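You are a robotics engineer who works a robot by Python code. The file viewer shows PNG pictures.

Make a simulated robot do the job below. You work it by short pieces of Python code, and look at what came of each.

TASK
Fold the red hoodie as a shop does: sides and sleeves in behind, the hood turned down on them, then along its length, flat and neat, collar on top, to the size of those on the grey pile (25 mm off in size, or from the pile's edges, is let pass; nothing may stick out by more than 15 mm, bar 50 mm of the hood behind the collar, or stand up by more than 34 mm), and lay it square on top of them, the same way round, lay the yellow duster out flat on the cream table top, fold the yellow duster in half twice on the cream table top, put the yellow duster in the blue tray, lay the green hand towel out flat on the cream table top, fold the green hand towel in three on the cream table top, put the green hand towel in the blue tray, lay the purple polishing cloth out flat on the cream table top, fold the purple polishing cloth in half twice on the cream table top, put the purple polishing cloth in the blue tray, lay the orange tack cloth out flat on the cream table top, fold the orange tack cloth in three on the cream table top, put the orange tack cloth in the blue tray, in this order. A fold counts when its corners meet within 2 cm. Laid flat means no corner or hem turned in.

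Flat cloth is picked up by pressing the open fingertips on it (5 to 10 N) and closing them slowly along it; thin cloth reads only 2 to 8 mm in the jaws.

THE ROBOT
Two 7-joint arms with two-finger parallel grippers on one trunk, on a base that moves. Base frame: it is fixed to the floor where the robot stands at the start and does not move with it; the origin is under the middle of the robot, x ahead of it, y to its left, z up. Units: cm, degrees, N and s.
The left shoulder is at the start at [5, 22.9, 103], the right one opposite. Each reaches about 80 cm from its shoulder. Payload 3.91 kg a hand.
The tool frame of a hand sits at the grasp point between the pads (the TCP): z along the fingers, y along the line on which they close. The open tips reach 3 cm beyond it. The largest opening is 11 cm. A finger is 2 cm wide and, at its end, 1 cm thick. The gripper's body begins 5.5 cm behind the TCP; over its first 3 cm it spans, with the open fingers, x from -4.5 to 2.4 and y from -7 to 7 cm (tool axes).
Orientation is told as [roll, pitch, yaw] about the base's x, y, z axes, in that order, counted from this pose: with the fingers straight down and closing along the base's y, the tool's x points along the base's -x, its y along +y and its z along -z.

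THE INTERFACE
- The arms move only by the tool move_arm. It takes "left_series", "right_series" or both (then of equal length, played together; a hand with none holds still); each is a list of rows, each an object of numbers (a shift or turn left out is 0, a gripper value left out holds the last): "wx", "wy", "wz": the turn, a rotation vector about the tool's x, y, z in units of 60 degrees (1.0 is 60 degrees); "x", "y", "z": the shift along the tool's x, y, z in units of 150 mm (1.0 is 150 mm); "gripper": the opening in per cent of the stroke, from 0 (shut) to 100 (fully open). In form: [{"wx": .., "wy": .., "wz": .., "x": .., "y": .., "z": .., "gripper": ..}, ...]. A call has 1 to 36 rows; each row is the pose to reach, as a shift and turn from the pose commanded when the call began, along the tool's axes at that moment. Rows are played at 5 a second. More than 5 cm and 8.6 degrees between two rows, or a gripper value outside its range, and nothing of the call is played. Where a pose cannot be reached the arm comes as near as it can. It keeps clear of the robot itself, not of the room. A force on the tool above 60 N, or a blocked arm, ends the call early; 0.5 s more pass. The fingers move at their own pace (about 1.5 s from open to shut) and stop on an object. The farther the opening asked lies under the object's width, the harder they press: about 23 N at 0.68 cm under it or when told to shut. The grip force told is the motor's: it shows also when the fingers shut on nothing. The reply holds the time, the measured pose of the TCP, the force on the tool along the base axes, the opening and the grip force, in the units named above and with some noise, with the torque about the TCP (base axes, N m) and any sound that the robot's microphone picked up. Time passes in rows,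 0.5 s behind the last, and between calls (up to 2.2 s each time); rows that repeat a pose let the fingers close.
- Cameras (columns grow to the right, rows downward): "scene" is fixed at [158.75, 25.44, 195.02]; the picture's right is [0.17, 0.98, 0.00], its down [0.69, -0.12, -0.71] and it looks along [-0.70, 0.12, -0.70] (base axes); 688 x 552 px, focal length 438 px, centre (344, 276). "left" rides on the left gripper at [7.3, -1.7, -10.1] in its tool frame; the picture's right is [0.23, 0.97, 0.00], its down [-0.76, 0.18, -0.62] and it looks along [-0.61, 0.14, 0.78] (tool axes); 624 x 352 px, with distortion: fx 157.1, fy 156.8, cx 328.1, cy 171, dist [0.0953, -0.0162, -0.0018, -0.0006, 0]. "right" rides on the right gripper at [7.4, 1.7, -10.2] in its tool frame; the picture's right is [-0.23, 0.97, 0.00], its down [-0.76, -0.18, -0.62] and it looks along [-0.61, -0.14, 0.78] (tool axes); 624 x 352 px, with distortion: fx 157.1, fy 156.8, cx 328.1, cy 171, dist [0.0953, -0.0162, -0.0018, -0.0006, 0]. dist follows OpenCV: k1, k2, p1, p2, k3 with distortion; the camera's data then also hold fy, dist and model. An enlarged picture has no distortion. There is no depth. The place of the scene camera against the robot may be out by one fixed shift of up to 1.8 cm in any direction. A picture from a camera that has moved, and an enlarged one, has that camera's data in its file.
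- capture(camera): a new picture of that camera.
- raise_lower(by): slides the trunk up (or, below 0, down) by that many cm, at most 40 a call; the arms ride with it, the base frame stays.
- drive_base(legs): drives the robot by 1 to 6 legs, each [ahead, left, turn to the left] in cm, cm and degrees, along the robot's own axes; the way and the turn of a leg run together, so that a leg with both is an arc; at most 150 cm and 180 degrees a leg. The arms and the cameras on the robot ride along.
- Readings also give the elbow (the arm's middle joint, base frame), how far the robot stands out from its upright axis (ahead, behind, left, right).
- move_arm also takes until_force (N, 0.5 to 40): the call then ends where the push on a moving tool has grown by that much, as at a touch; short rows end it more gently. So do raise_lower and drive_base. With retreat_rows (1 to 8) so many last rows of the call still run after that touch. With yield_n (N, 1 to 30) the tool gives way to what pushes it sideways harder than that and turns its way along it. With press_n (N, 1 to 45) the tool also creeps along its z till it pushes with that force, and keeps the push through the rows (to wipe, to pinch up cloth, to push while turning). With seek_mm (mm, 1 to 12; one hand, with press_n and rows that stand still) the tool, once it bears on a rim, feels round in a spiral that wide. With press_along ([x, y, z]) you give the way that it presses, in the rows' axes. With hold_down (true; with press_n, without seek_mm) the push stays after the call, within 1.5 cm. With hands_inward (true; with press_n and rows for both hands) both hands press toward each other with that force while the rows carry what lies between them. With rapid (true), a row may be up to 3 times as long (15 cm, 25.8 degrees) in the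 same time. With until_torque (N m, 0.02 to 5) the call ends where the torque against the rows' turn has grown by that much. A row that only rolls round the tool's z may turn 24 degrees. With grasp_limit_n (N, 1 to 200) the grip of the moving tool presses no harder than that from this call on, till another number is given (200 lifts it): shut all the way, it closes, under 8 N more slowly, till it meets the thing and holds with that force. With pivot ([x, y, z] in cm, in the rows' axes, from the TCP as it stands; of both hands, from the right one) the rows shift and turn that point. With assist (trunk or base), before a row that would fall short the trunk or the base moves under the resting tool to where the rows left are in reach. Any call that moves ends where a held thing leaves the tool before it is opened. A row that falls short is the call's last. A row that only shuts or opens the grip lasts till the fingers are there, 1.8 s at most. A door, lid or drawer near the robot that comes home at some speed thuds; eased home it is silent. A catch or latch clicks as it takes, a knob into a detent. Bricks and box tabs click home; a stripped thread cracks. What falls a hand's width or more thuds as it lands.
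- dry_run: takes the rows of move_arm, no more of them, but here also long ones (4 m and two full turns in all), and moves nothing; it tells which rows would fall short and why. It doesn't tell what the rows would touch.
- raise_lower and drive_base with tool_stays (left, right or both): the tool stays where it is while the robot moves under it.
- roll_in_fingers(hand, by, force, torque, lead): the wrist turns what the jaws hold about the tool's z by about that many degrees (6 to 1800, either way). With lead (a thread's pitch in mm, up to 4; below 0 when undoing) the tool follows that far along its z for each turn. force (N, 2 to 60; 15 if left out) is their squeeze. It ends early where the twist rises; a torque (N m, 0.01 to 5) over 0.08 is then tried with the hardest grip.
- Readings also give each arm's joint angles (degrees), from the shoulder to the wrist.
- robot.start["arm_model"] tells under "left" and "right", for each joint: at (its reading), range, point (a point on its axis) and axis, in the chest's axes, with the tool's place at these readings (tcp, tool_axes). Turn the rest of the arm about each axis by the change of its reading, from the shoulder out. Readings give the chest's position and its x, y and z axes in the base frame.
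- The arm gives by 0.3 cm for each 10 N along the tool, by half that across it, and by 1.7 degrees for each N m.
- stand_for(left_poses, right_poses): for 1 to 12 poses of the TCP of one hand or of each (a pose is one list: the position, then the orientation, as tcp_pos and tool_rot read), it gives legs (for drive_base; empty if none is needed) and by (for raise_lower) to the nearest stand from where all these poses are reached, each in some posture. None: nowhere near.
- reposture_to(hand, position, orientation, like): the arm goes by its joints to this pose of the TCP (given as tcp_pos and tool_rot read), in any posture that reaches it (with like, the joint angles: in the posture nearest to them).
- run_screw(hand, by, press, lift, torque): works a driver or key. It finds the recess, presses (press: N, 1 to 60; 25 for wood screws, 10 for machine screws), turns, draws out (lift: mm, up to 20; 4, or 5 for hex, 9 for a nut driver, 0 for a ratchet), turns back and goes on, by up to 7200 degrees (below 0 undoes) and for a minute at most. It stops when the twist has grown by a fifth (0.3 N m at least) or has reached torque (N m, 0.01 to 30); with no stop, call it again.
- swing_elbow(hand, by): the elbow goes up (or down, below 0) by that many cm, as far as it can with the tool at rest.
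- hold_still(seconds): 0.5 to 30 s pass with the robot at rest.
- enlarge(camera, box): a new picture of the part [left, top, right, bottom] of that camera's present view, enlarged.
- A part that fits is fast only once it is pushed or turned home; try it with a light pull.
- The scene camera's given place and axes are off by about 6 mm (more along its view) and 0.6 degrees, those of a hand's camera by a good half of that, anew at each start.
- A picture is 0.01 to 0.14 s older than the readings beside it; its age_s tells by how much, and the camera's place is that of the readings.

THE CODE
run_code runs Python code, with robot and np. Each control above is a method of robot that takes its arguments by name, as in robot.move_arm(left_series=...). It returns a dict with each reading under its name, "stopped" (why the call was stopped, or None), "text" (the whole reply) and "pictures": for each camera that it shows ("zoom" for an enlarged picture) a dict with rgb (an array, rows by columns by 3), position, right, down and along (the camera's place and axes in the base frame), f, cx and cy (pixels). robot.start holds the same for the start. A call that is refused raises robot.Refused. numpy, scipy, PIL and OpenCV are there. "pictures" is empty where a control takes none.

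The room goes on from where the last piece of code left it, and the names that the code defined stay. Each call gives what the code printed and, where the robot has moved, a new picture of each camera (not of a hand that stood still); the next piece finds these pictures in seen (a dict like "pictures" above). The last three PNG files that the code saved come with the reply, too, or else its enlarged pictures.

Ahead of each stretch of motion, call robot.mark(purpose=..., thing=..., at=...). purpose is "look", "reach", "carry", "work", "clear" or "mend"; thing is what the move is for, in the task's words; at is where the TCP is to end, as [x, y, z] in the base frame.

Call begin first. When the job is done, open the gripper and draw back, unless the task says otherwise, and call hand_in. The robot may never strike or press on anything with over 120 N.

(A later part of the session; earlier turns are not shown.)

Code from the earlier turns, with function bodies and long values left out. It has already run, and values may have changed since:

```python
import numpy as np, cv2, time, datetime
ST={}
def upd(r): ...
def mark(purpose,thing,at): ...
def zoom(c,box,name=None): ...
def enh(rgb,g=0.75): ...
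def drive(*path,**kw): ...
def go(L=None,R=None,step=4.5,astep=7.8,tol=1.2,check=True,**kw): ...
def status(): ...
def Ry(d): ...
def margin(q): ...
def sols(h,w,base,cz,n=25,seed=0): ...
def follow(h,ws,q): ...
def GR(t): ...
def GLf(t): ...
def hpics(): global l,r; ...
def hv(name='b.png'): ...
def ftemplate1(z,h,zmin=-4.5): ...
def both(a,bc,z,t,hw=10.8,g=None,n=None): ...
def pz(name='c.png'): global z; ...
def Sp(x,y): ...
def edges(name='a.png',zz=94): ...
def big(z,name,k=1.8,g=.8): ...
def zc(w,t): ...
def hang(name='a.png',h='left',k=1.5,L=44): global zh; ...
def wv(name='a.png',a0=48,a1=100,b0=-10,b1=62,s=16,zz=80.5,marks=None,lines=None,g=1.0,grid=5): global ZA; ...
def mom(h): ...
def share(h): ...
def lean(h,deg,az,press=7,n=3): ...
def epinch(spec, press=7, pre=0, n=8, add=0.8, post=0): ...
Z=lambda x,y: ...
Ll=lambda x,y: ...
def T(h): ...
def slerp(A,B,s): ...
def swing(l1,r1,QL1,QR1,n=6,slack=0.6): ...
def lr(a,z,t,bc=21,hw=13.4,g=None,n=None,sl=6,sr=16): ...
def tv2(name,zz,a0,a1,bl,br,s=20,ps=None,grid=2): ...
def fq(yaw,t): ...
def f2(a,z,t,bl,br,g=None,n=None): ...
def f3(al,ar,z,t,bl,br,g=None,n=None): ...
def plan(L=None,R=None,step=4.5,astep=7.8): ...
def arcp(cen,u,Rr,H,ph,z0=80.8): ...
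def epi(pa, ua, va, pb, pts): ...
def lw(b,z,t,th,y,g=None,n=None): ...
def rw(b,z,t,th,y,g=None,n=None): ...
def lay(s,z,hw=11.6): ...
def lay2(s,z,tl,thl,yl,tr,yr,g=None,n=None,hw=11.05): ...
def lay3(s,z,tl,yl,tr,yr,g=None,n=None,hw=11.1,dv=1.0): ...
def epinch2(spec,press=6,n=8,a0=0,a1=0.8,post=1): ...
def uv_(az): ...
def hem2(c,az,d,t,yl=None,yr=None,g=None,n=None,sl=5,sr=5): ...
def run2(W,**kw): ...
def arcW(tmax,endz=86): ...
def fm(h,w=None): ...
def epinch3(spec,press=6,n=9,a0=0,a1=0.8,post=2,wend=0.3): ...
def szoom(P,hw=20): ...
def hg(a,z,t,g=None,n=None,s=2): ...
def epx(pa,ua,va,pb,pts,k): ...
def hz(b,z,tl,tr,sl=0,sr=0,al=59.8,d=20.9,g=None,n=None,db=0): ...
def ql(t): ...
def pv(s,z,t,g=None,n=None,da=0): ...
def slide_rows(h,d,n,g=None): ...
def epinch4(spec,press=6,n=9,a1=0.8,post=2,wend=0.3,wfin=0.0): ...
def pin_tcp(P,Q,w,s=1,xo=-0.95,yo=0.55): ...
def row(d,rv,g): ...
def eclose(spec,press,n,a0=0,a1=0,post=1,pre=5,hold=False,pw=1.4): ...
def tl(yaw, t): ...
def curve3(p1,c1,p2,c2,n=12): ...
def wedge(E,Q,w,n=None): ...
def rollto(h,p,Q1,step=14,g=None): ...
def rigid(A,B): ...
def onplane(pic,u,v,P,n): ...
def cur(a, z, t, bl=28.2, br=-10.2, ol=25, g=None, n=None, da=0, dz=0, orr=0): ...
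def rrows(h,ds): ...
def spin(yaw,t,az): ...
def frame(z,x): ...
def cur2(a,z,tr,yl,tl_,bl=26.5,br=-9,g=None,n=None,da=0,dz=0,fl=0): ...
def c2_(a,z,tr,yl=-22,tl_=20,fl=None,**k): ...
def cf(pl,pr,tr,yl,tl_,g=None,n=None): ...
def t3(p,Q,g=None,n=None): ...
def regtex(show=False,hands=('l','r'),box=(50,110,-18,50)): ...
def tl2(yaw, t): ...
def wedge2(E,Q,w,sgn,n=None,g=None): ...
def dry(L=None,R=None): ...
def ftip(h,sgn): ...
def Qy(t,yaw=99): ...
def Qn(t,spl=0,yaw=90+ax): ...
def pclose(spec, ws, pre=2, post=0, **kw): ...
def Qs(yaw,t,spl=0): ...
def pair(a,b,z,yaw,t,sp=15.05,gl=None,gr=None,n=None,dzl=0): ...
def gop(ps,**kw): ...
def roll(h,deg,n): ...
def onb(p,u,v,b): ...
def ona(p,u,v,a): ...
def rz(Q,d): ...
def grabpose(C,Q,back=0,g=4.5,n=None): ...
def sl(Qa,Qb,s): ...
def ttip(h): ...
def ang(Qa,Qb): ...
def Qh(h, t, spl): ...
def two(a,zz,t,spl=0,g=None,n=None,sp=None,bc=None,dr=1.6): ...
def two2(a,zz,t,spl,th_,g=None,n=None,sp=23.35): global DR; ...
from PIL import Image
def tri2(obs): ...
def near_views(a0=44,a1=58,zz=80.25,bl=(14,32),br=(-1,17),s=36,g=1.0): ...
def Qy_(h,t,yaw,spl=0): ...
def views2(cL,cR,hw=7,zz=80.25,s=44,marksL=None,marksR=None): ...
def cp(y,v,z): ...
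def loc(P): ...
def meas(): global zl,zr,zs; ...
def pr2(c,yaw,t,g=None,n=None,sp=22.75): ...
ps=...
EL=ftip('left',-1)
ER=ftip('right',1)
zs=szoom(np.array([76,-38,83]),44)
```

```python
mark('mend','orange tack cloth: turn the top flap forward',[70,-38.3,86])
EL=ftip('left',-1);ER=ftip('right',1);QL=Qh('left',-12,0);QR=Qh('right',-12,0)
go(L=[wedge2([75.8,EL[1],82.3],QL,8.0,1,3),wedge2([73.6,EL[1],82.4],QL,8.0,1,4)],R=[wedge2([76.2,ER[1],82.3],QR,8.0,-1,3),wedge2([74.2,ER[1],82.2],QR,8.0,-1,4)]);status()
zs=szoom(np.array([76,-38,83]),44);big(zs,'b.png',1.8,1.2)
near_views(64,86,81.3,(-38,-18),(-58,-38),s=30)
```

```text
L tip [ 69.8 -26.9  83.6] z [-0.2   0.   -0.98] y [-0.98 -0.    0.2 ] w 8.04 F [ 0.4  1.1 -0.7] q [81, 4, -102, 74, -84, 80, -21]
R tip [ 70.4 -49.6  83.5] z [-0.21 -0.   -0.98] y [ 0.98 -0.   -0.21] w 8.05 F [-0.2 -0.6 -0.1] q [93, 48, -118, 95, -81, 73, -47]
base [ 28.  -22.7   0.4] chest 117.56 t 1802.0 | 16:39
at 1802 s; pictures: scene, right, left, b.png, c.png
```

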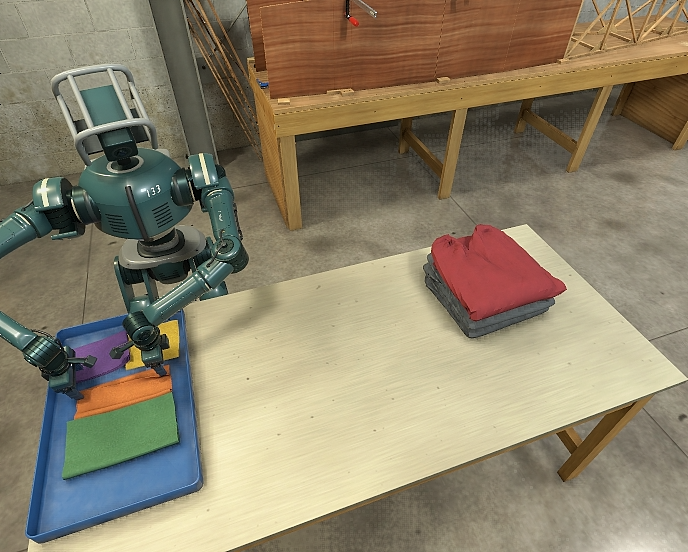

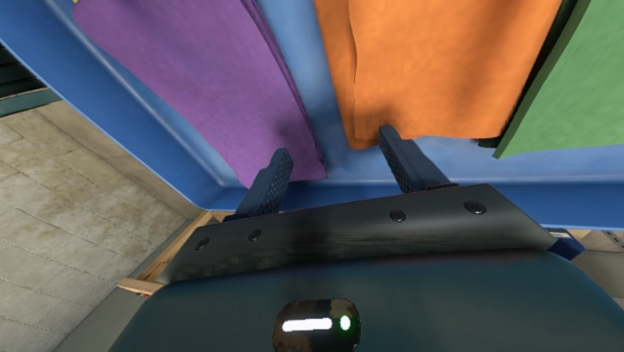

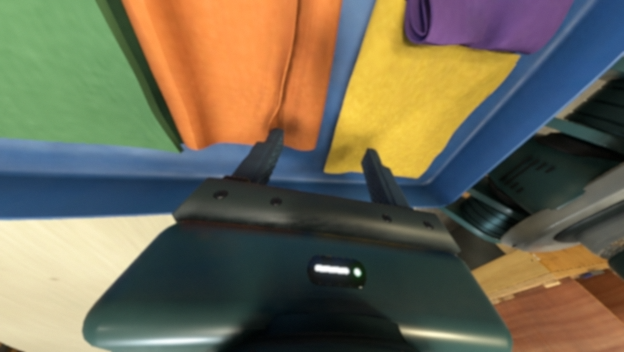

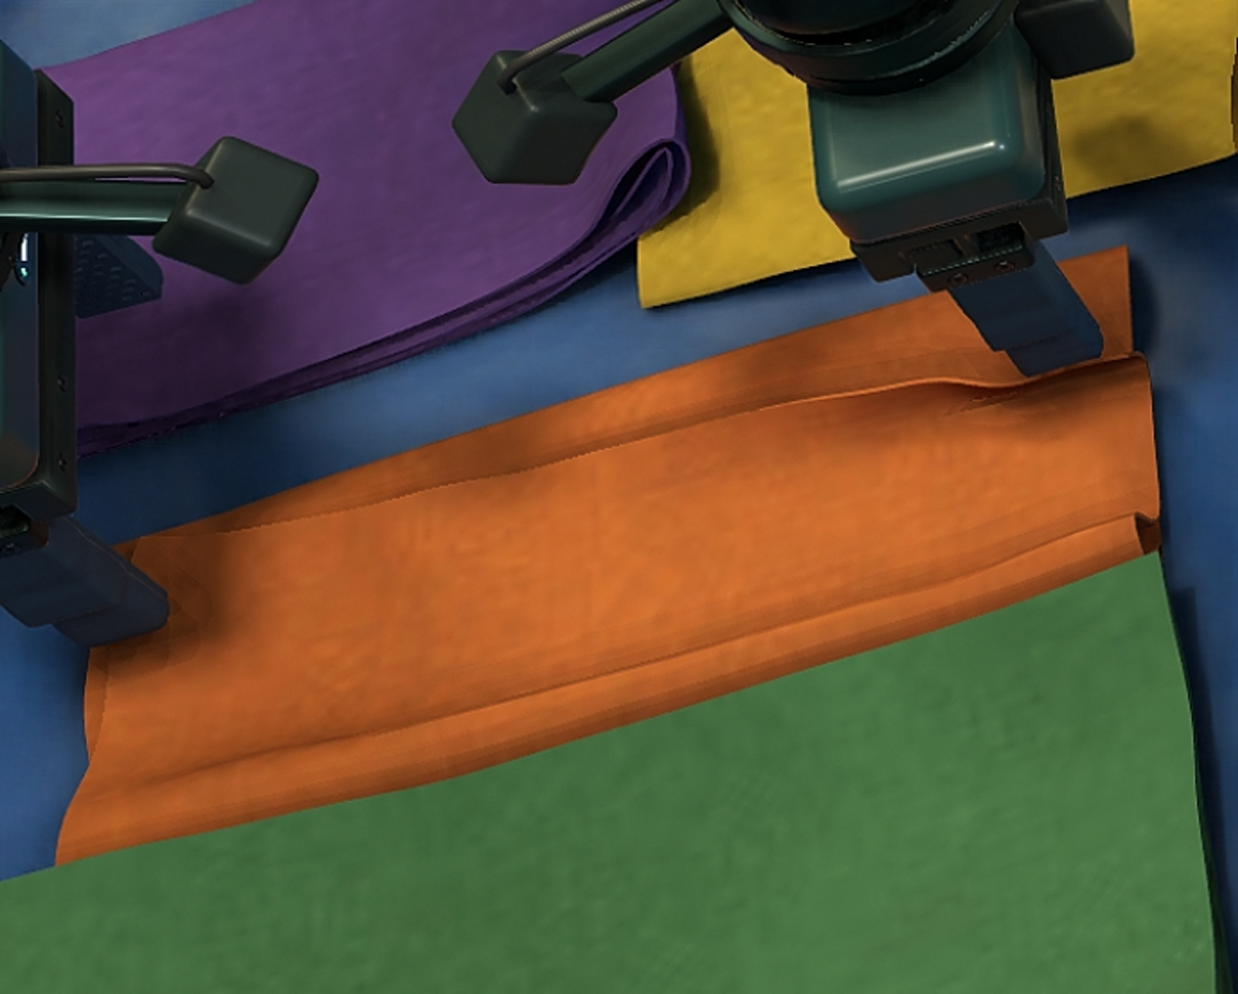

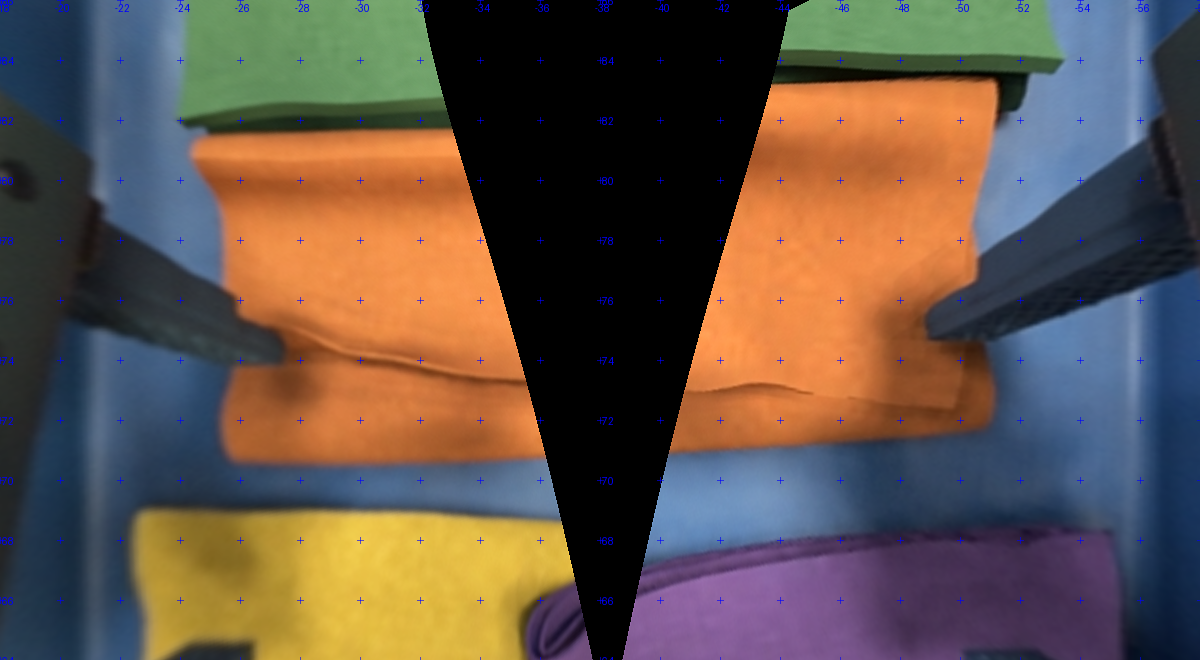

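```python
EL=ftip('left',-1);ER=ftip('right',1)
go(L=[wedge2(EL+[0,0,1.8],Qh('left',-8,0),7.5,1,2),t3([73.3,-26.7,84.6],Qh('left',4,0),6.4,4)],R=[wedge2(ER+[0,0,1.8],Qh('right',-8,0),7.5,-1,2),t3([73.0,-49.9,85.5],Qh('right',2,0),5.0,4)]);status()
zs=szoom(np.array([76,-38,83]),44);big(zs,'b.png',1.8,1.2)
near_views(66,84,81.2,(-36,-20),(-56,-40),s=38)
zl=zoom('left',[230,60,400,180]);zr=zoom('right',[260,60,430,180])
Image.fromarray(np.vstack([enh(zl['rgb'],1.0),enh(zr['rgb'],1.0)])).resize((936,1050)).save('a.png')
```

```text
L tip [ 73.4 -26.7  85.1] z [ 0.06 -0.   -1.  ] y [-1.    0.   -0.06] w 6.42 F [-0.5  0.4  0.3] q [86, 5, -105, 81, -96, 74, -12]
R tip [ 72.9 -49.9  86. ] z [ 0.04  0.   -1.  ] y [1.   0.   0.04] w 5.03 F [ 0.7 -0.   0.7] q [98, 53, -119, 104, -92, 65, -39]
base [ 28.  -22.7   0.4] chest 117.49 t 1803.6 | 16:40
at 1804 s; pictures: scene, right, left, b.png, c.png, a.png
```

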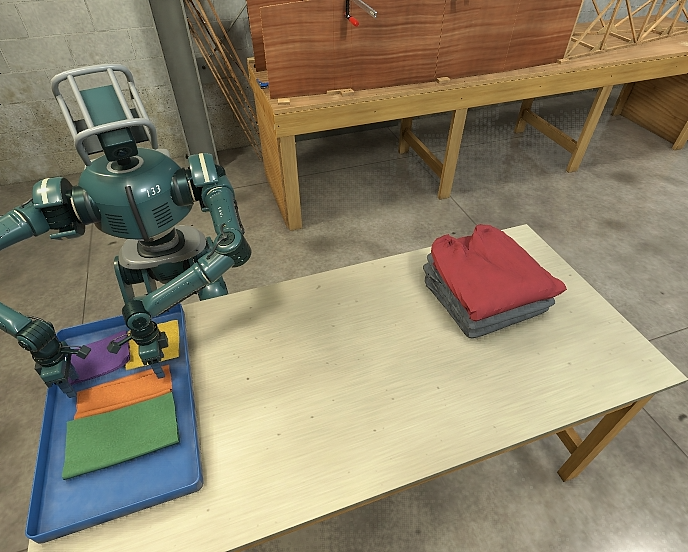

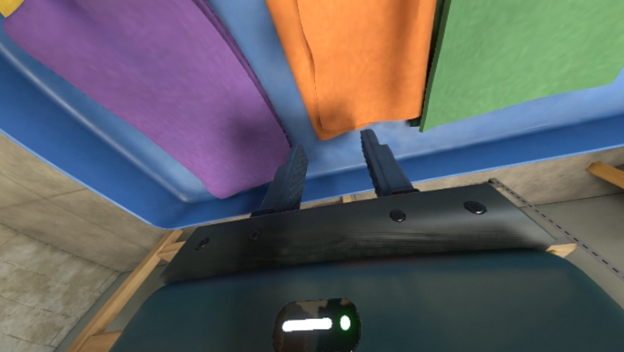

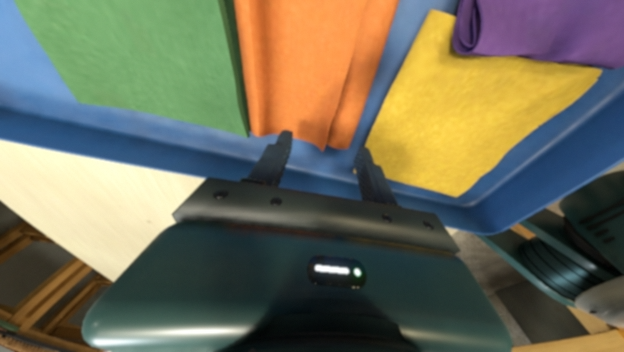

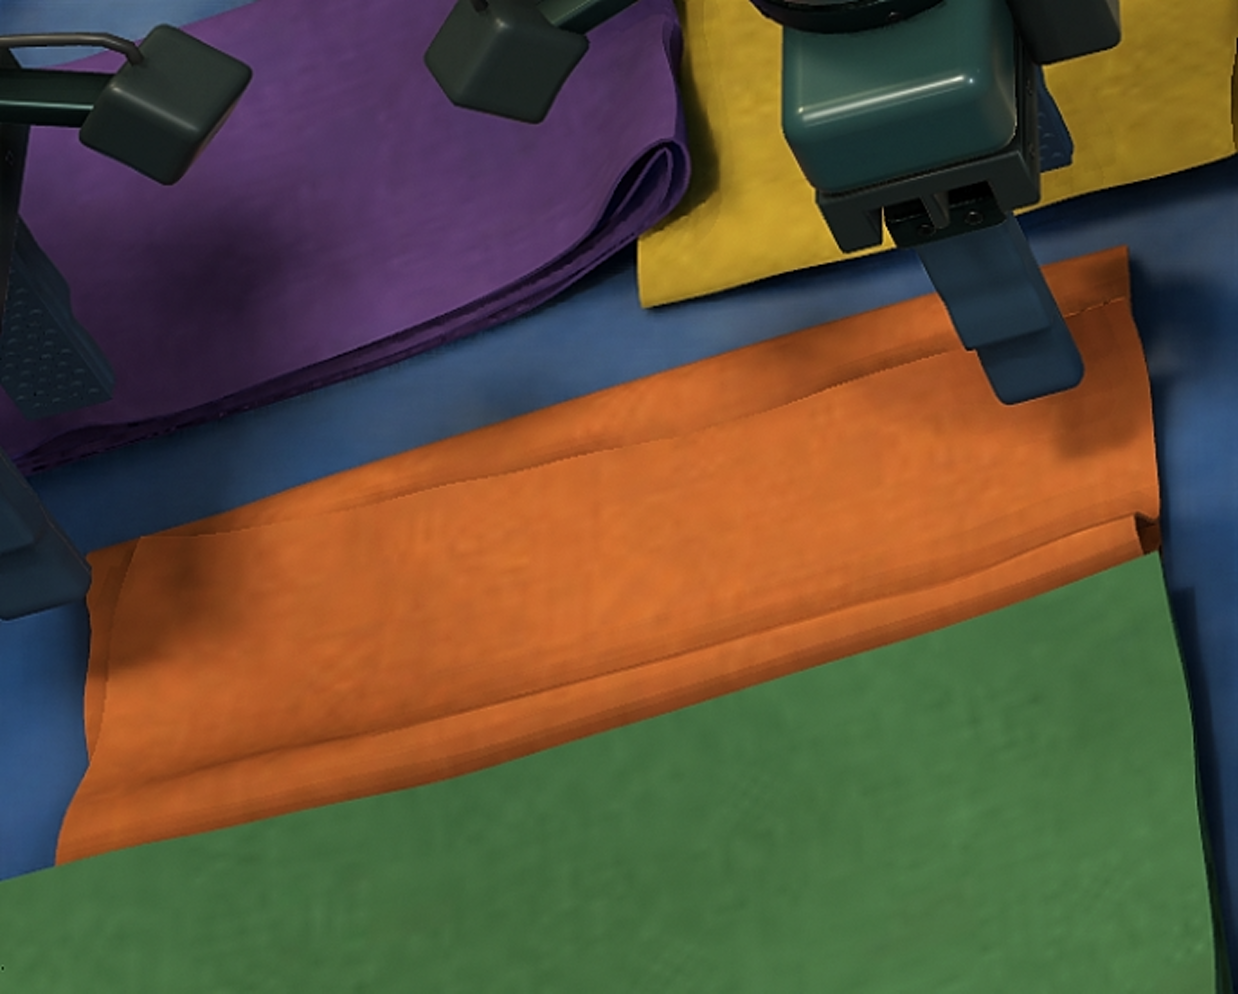

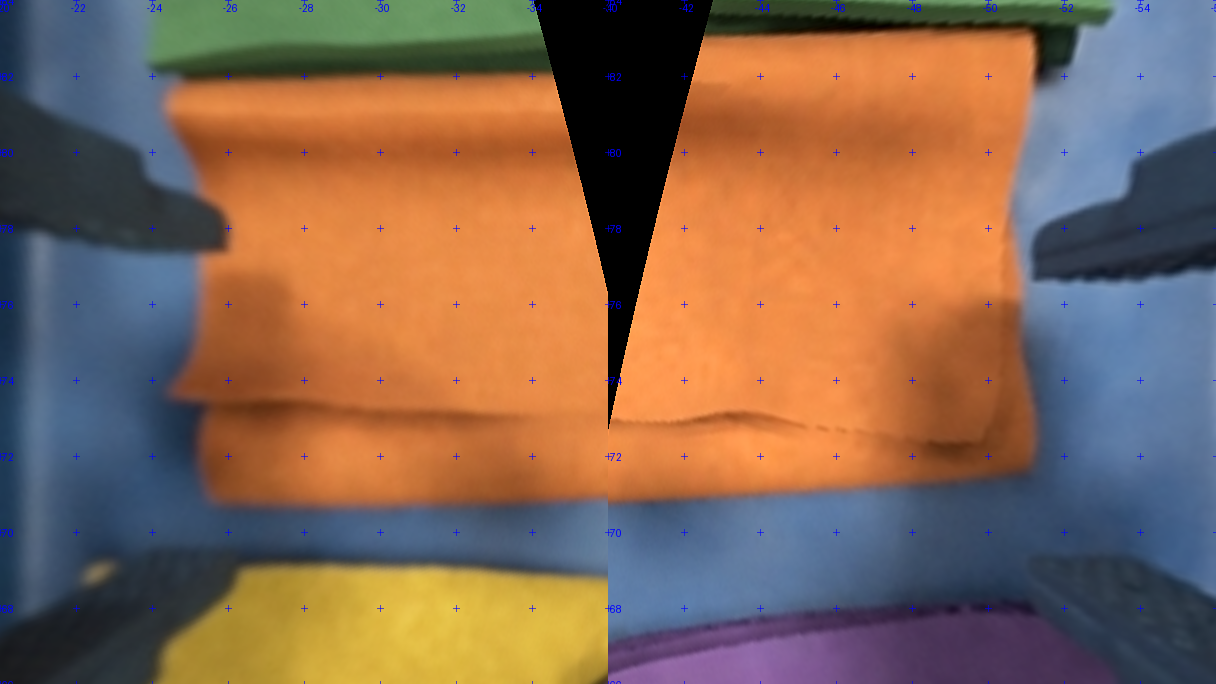

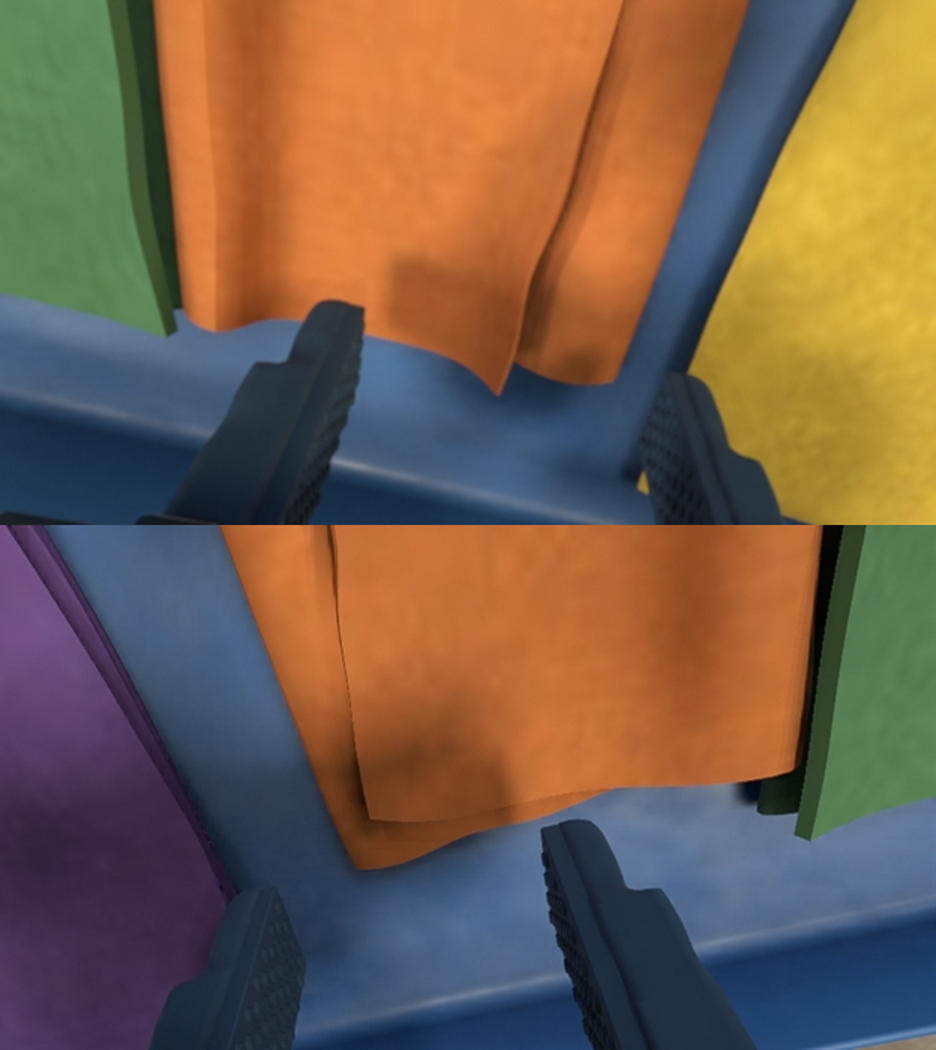

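```python
mark('mend','orange tack cloth: true the top left corner',[71.5,-26.5,84])
E=np.array([70.1,-26.5,81.3]);QL=Qh('left',8,0)
go(L=[wedge2(E+[0,0,1.2],QL,6.3,-1,2),wedge2(E,QL,6.3,-1,3)])
r_=upd(robot.move_arm(left_series=[dict(z=0.0)]*3,press_n=2.5));status()
print(ftip('left',1),ftip('left',-1),ST['left_moment'])
zl=zoom('left',[240,90,410,200]);big(zl,'a.png',1.7,1.1)
```

```text
L tip [ 73.  -26.6  82.1] z [ 0.14  0.   -0.99] y [-0.99 -0.   -0.14] w 6.31 F [-0.  -0.2  0.8] q [84, 5, -108, 84, -103, 70, -7]
R tip [ 72.9 -49.9  86. ] z [ 0.04  0.   -1.  ] y [1.   0.   0.04] w 5.03 F [-0.1 -0.5 -0.1] q [98, 53, -119, 104, -92, 65, -39]
base [ 28.  -22.7   0.4] chest 117.49 t 1805.8 | 16:40
[ 69.90409111 -26.56303189  81.13599968] [ 76.14799345 -26.55423542  82.04688176] [0.0, -0.02, 0.01]
at 1806 s; pictures: scene, left, a.png
```

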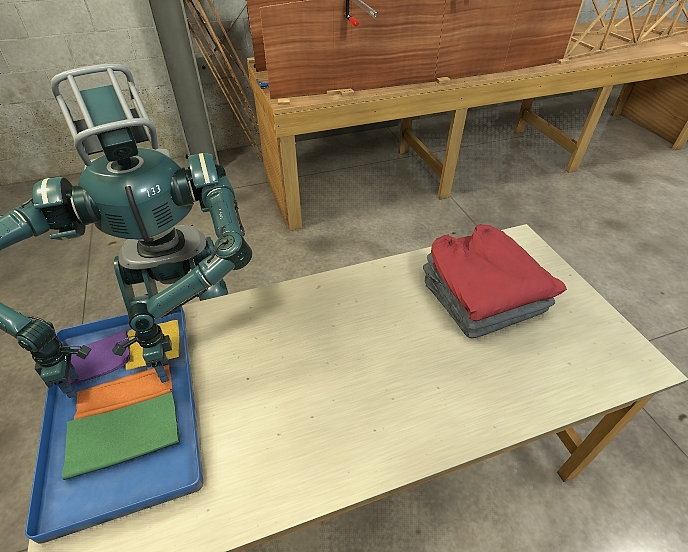

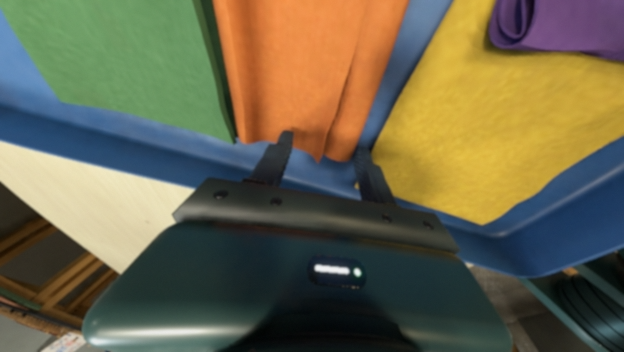

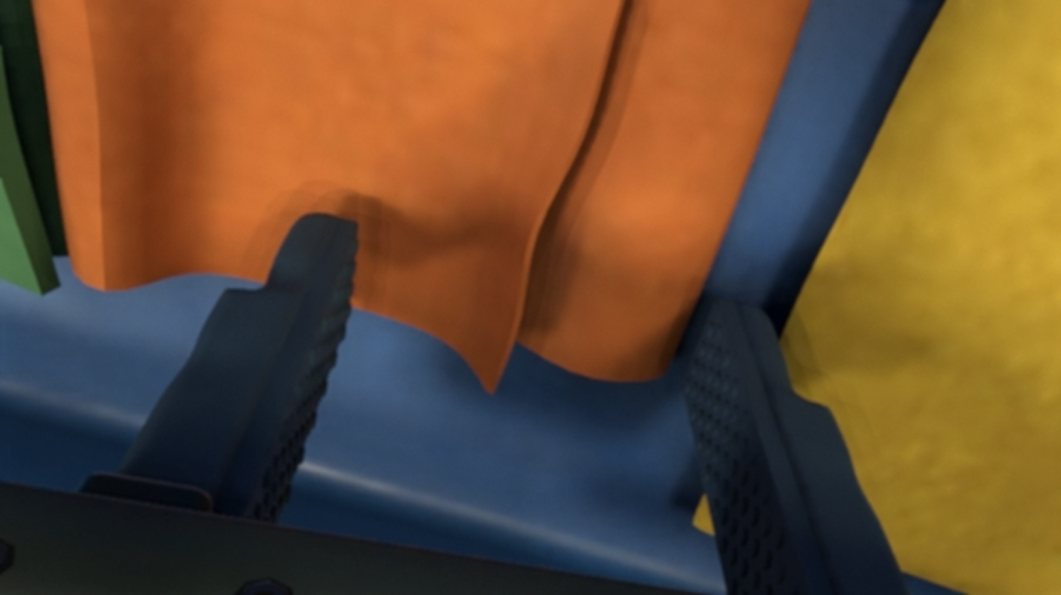

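```python
E=ftip('left',1);E[0]=69.95
r_=go(L=[wedge2([E[0],E[1],80.4],QL,6.3,-1,5)],until_force=2.0);print(r_['stopped']);status()
print(ftip('left',1),ftip('left',-1),ST['left_moment'])
zl=zoom('left',[240,90,410,200]);big(zl,'a.png',1.7,1.1)
```

```text
STOPPED: stopped in row 5 (left hand): the force on the tool changed by as much as was asked; the commanded pose now lies on the row's line, as far along as the tool got
stopped in row 5 (left hand): the force on the tool changed by as much as was asked; the commanded pose now lies on the row's line, as far along as the tool got
L tip [ 73.  -26.4  81.5] z [ 0.14  0.   -0.99] y [-0.99 -0.   -0.14] w 6.31 F [0.  1.  0.6] q [83, 5, -109, 84, -104, 69, -7]
R tip [ 72.9 -49.9  86. ] z [ 0.04  0.   -1.  ] y [1.   0.   0.04] w 5.03 F [0.1 0.7 0.8] q [98, 53, -119, 104, -92, 65, -39]
base [ 28.  -22.7   0.4] chest 117.49 t 1807.4 | 16:40
[ 69.99231052 -26.44463706  80.51599968] [ 76.23621286 -26.43584059  81.42688176] [0.01, 0.06, -0.02]
at 1807 s; pictures: scene, left, a.png
```

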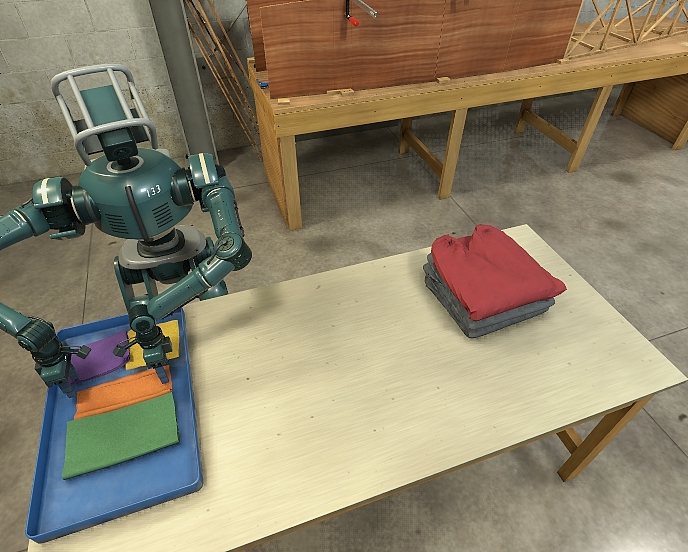

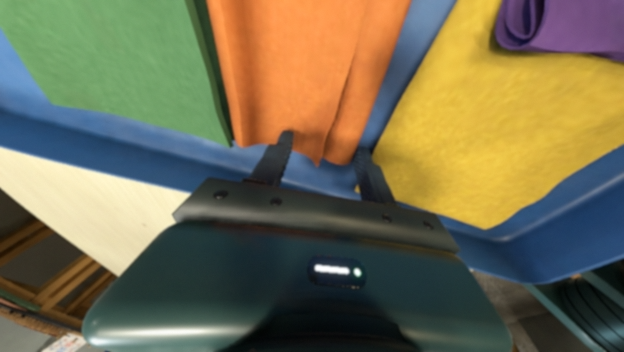

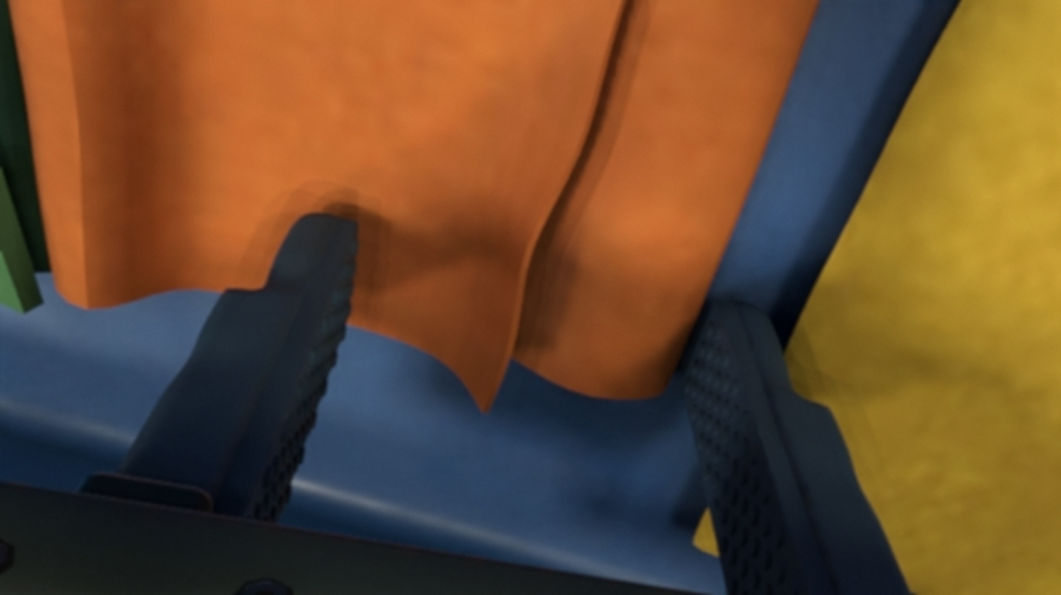

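```python
E=np.array([70.65,-26.5,80.68])
go(L=[wedge2([70.0,-26.5,81.9],Qh('left',7,0),6.0,-1,2),wedge2([70.65,-26.5,81.9],Qh('left',6,0),5.5,-1,2),wedge2(E,Qh('left',6,0),5.5,-1,3),wedge2(E,Qh('left',7,0),4.1,-1,3),wedge2(E,Qh('left',7,0),3.0,-1,3)]);status()
print(ftip('left',1),ftip('left',-1),ST['left_moment'])
zl=zoom('left',[240,90,410,200]);big(zl,'a.png',1.5,1.1)
E2=ftip('left',1);E2[2]-=0.12
go(L=[wedge2(E2,Qh('left',1.7,0),3.0,-1,2),wedge2(E2,Qh('left',1.7,0),3.0,-1,4)],press_n=8);status()
print(ftip('left',1),ftip('left',-1),ST['left_moment'])
zl=zoom('left',[240,90,410,200]);big(zl,'b.png',1.5,1.1)
```

```text
L tip [ 72.1 -26.6  81.5] z [ 0.12 -0.01 -0.99] y [-0.99  0.   -0.12] w 2.97 F [ 0.4 -0.6  0.4] q [83, 5, -108, 84, -103, 69, -7]
R tip [ 72.9 -49.9  86. ] z [ 0.04  0.   -1.  ] y [1.   0.   0.04] w 5.03 F [-0.  -0.1 -0.9] q [98, 53, -119, 104, -92, 65, -39]
base [ 28.  -22.7   0.4] chest 117.5 t 1810.1 | 16:41
[ 70.70278451 -26.60780562  80.83535046] [ 73.65189228 -26.60998842  81.18700168] [0.04, 0.01, 0.0]
L tip [ 72.3 -26.7  81.2] z [ 0.03  0.   -1.  ] y [-1.    0.   -0.03] w 2.96 F [-1.6  0.6  7.5] q [82, 4, -107, 79, -97, 71, -13]
R tip [ 72.8 -49.8  86. ] z [ 0.04  0.   -1.  ] y [1.   0.   0.04] w 5.03 F [-0.1 -0.1  0.3] q [98, 53, -119, 104, -92, 65, -39]
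base [ 28.  -22.7   0.4] chest 117.5 t 1811.5 | 16:41
[ 70.82555568 -26.68787906  80.66499703] [ 73.78409119 -26.69269398  80.75797274] [0.04, -0.05, 0.01]
at 1812 s; pictures: scene, left, a.png, b.png
```

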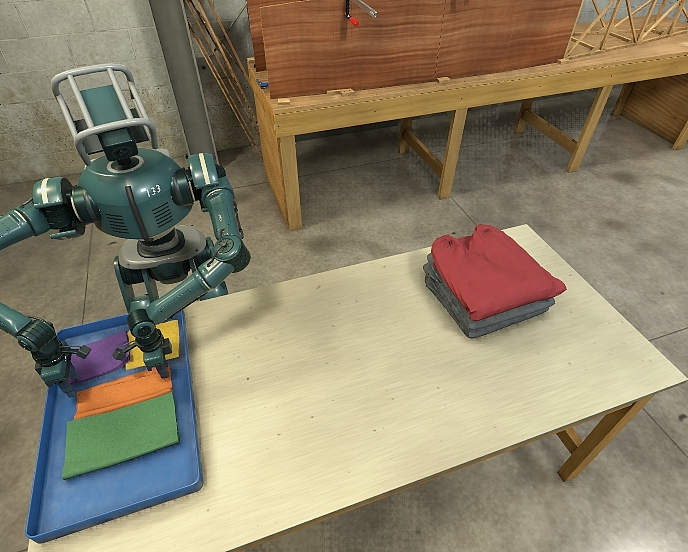

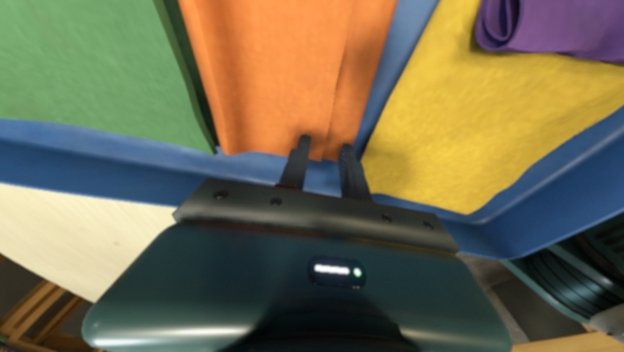

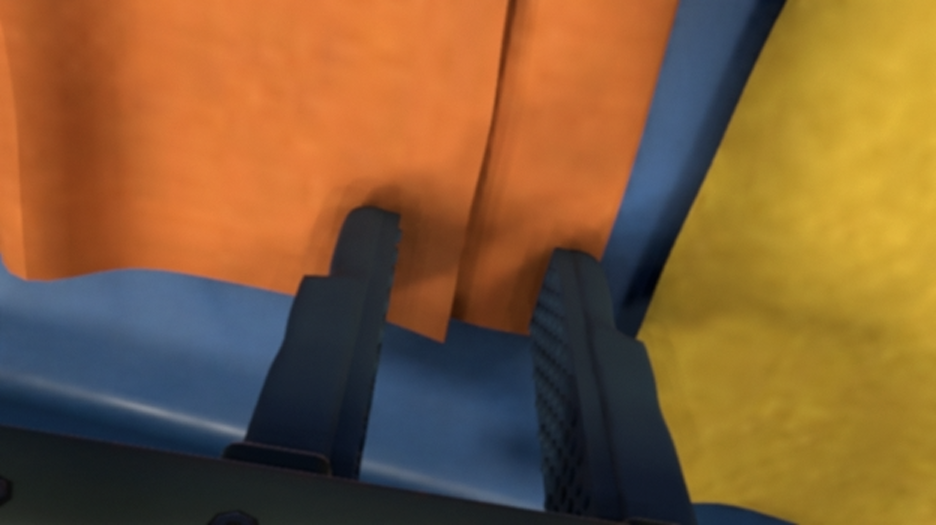

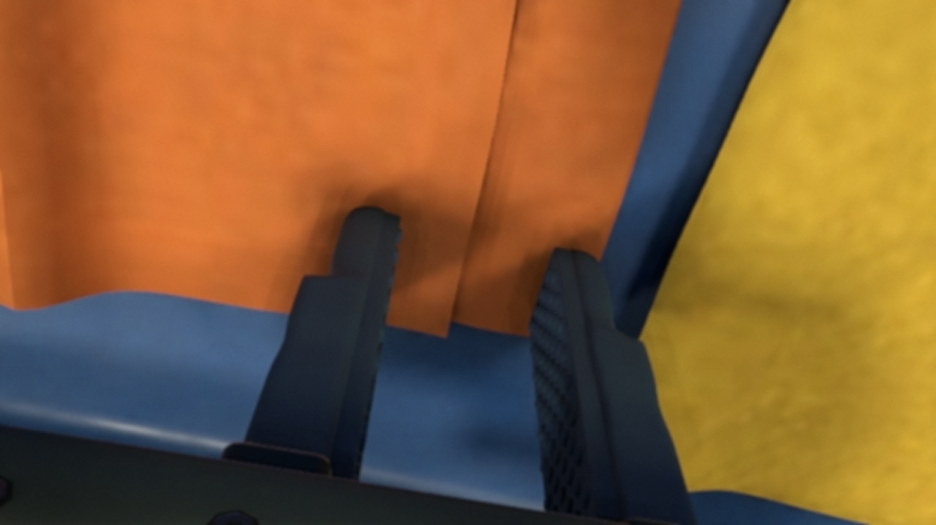

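```python
r_=eclose({'left':(3.0,1.4,[-1,0,0])},8,5,-0.8,-2.4,post=2,pre=2,pw=1.2)
print(r_['stopped']);status();print(ftip('left',1),ftip('left',-1),ST['left_moment'])
zl=zoom('left',[200,20,420,190]);big(zl,'a.png',1.7,1.1)
zs=szoom(np.array([76,-38,83]),44);big(zs,'b.png',1.8,1.2)
```

```text
None
L tip [ 71.4 -26.9  81.1] z [ 0.07  0.   -1.  ] y [-1.   -0.   -0.07] w 1.39 F [0.6 0.4 7.4] q [82, 5, -108, 83, -101, 70, -8]
R tip [ 72.8 -49.9  86.1] z [ 0.04  0.   -1.  ] y [1.   0.   0.04] w 5.03 F [-0.6 -0.5 -0.3] q [98, 53, -119, 104, -92, 65, -39]
base [ 28.  -22.7   0.4] chest 117.51 t 1814.0 | 16:42
[ 70.7445989  -26.88184508  80.53633438] [ 72.13068622 -26.88160569  80.64055481] [0.03, 0.04, 0.01]
at 1814 s; pictures: scene, left, a.png, b.png
```

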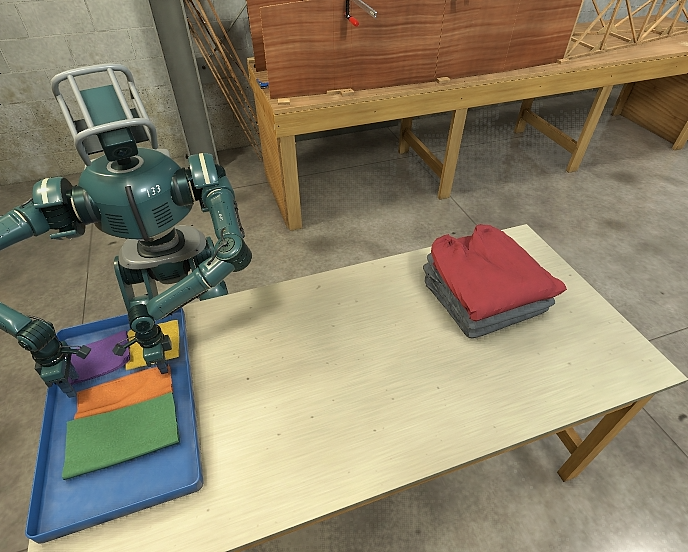

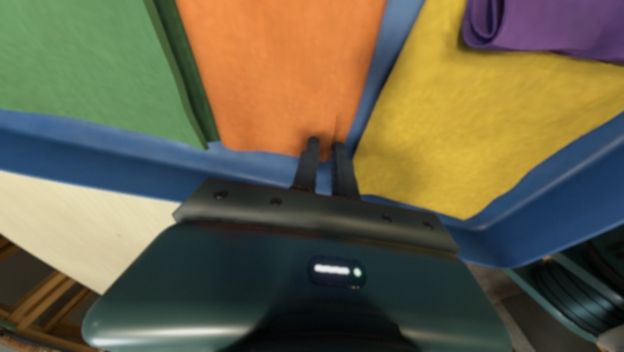

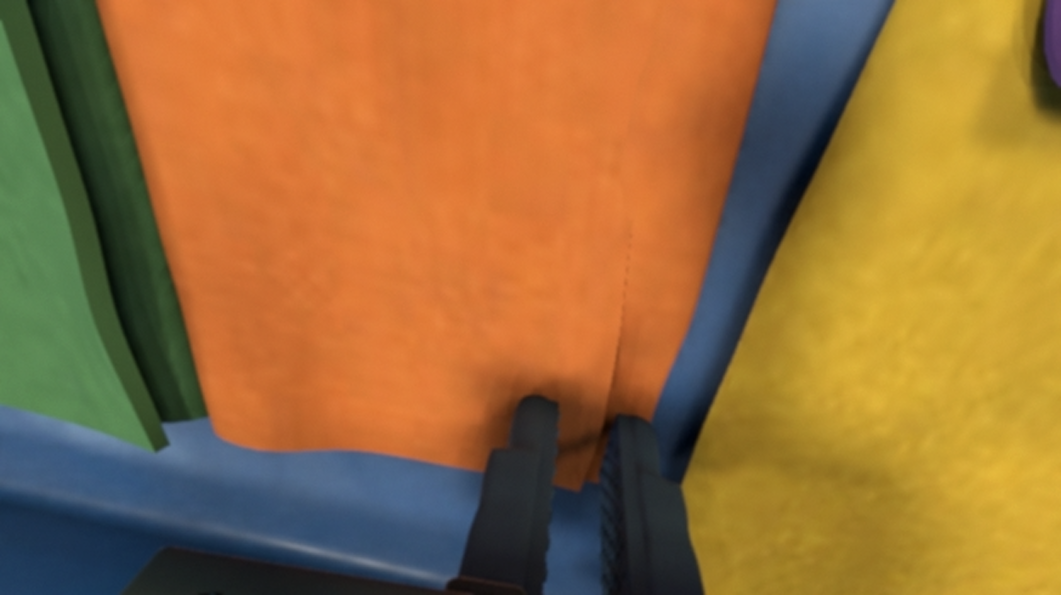

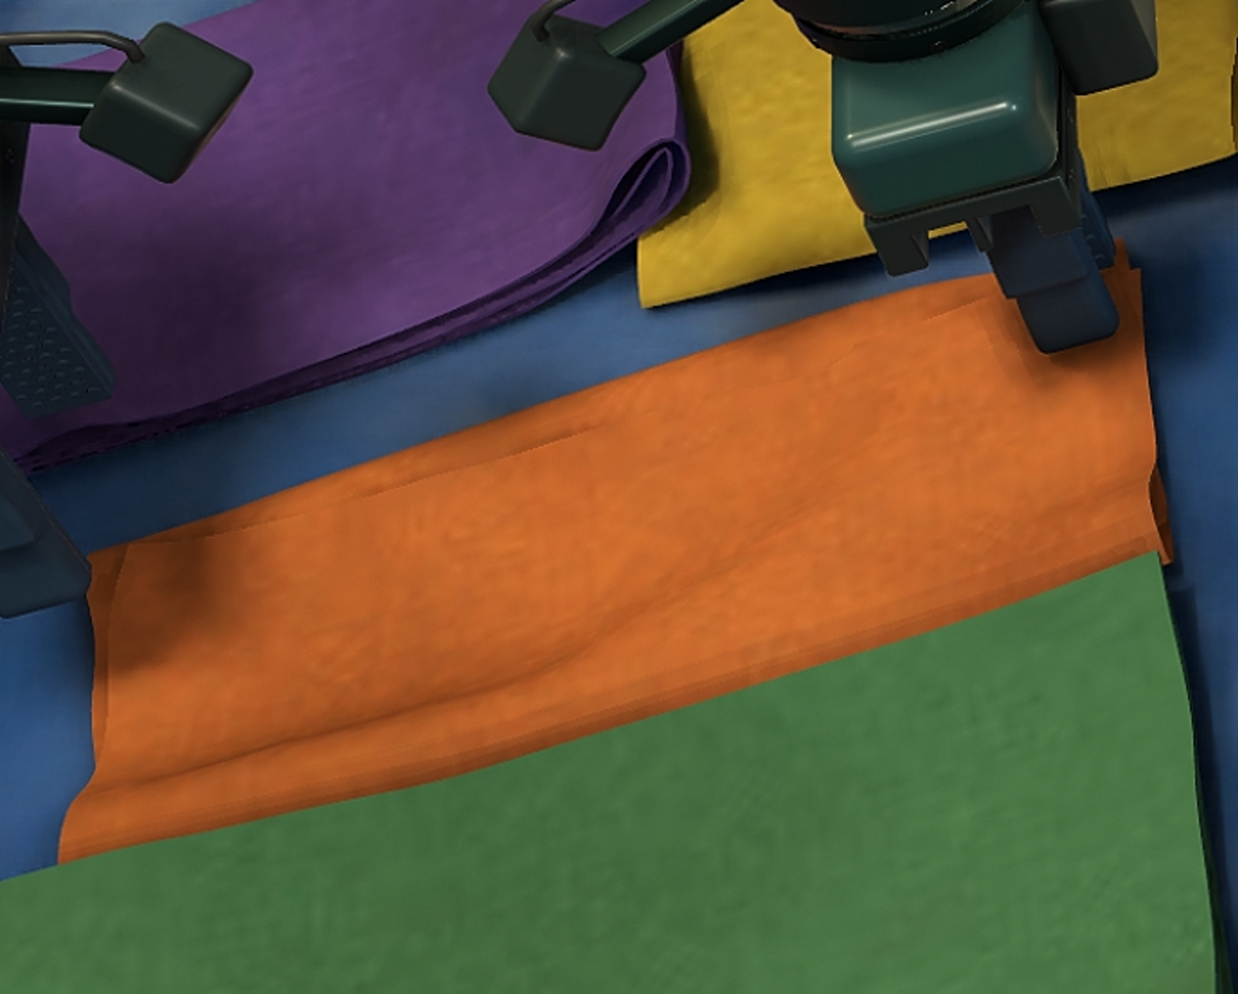

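```python
mark('clear','orange tack cloth in the blue tray',[71,-26.8,88])
tl_=ttip('left')
go(L=[t3(tl_+[0,0,1.3],Qh('left',4,0),1.6,2),t3([71.2,-26.9,84.5],Qh('left',3,0),3.4,3)]);status()
zl=zoom('left',[250,80,390,180]);zr=zoom('right',[280,70,420,170])
Image.fromarray(np.vstack([enh(zl['rgb'],1.0),enh(zr['rgb'],1.0)])).resize((936,1050)).save('c.png')
z1=szoom(np.array([74,-26.5,81]),15);z2=szoom(np.array([75,-49.5,81]),15)
Image.fromarray(np.hstack([enh(z2['rgb'],1.3),enh(z1['rgb'],1.3)])).save('b.png')
zs=szoom(np.array([76,-38,83]),44);big(zs,'a.png',1.8,1.2)
```

```text
L tip [ 71.3 -26.6  84.8] z [ 0.06  0.01 -1.  ] y [-1.    0.   -0.06] w 3.37 F [-0.2  0.1 -0.1] q [86, 6, -105, 86, -97, 74, -8]
R tip [ 72.9 -49.9  86. ] z [ 0.04  0.   -1.  ] y [1.   0.   0.04] w 5.03 F [0.2 0.3 0.1] q [98, 53, -119, 104, -92, 65, -39]
base [ 28.  -22.7   0.4] chest 117.52 t 1815.6 | 16:42
at 1816 s; pictures: scene, left, c.png, b.png, a.png
```

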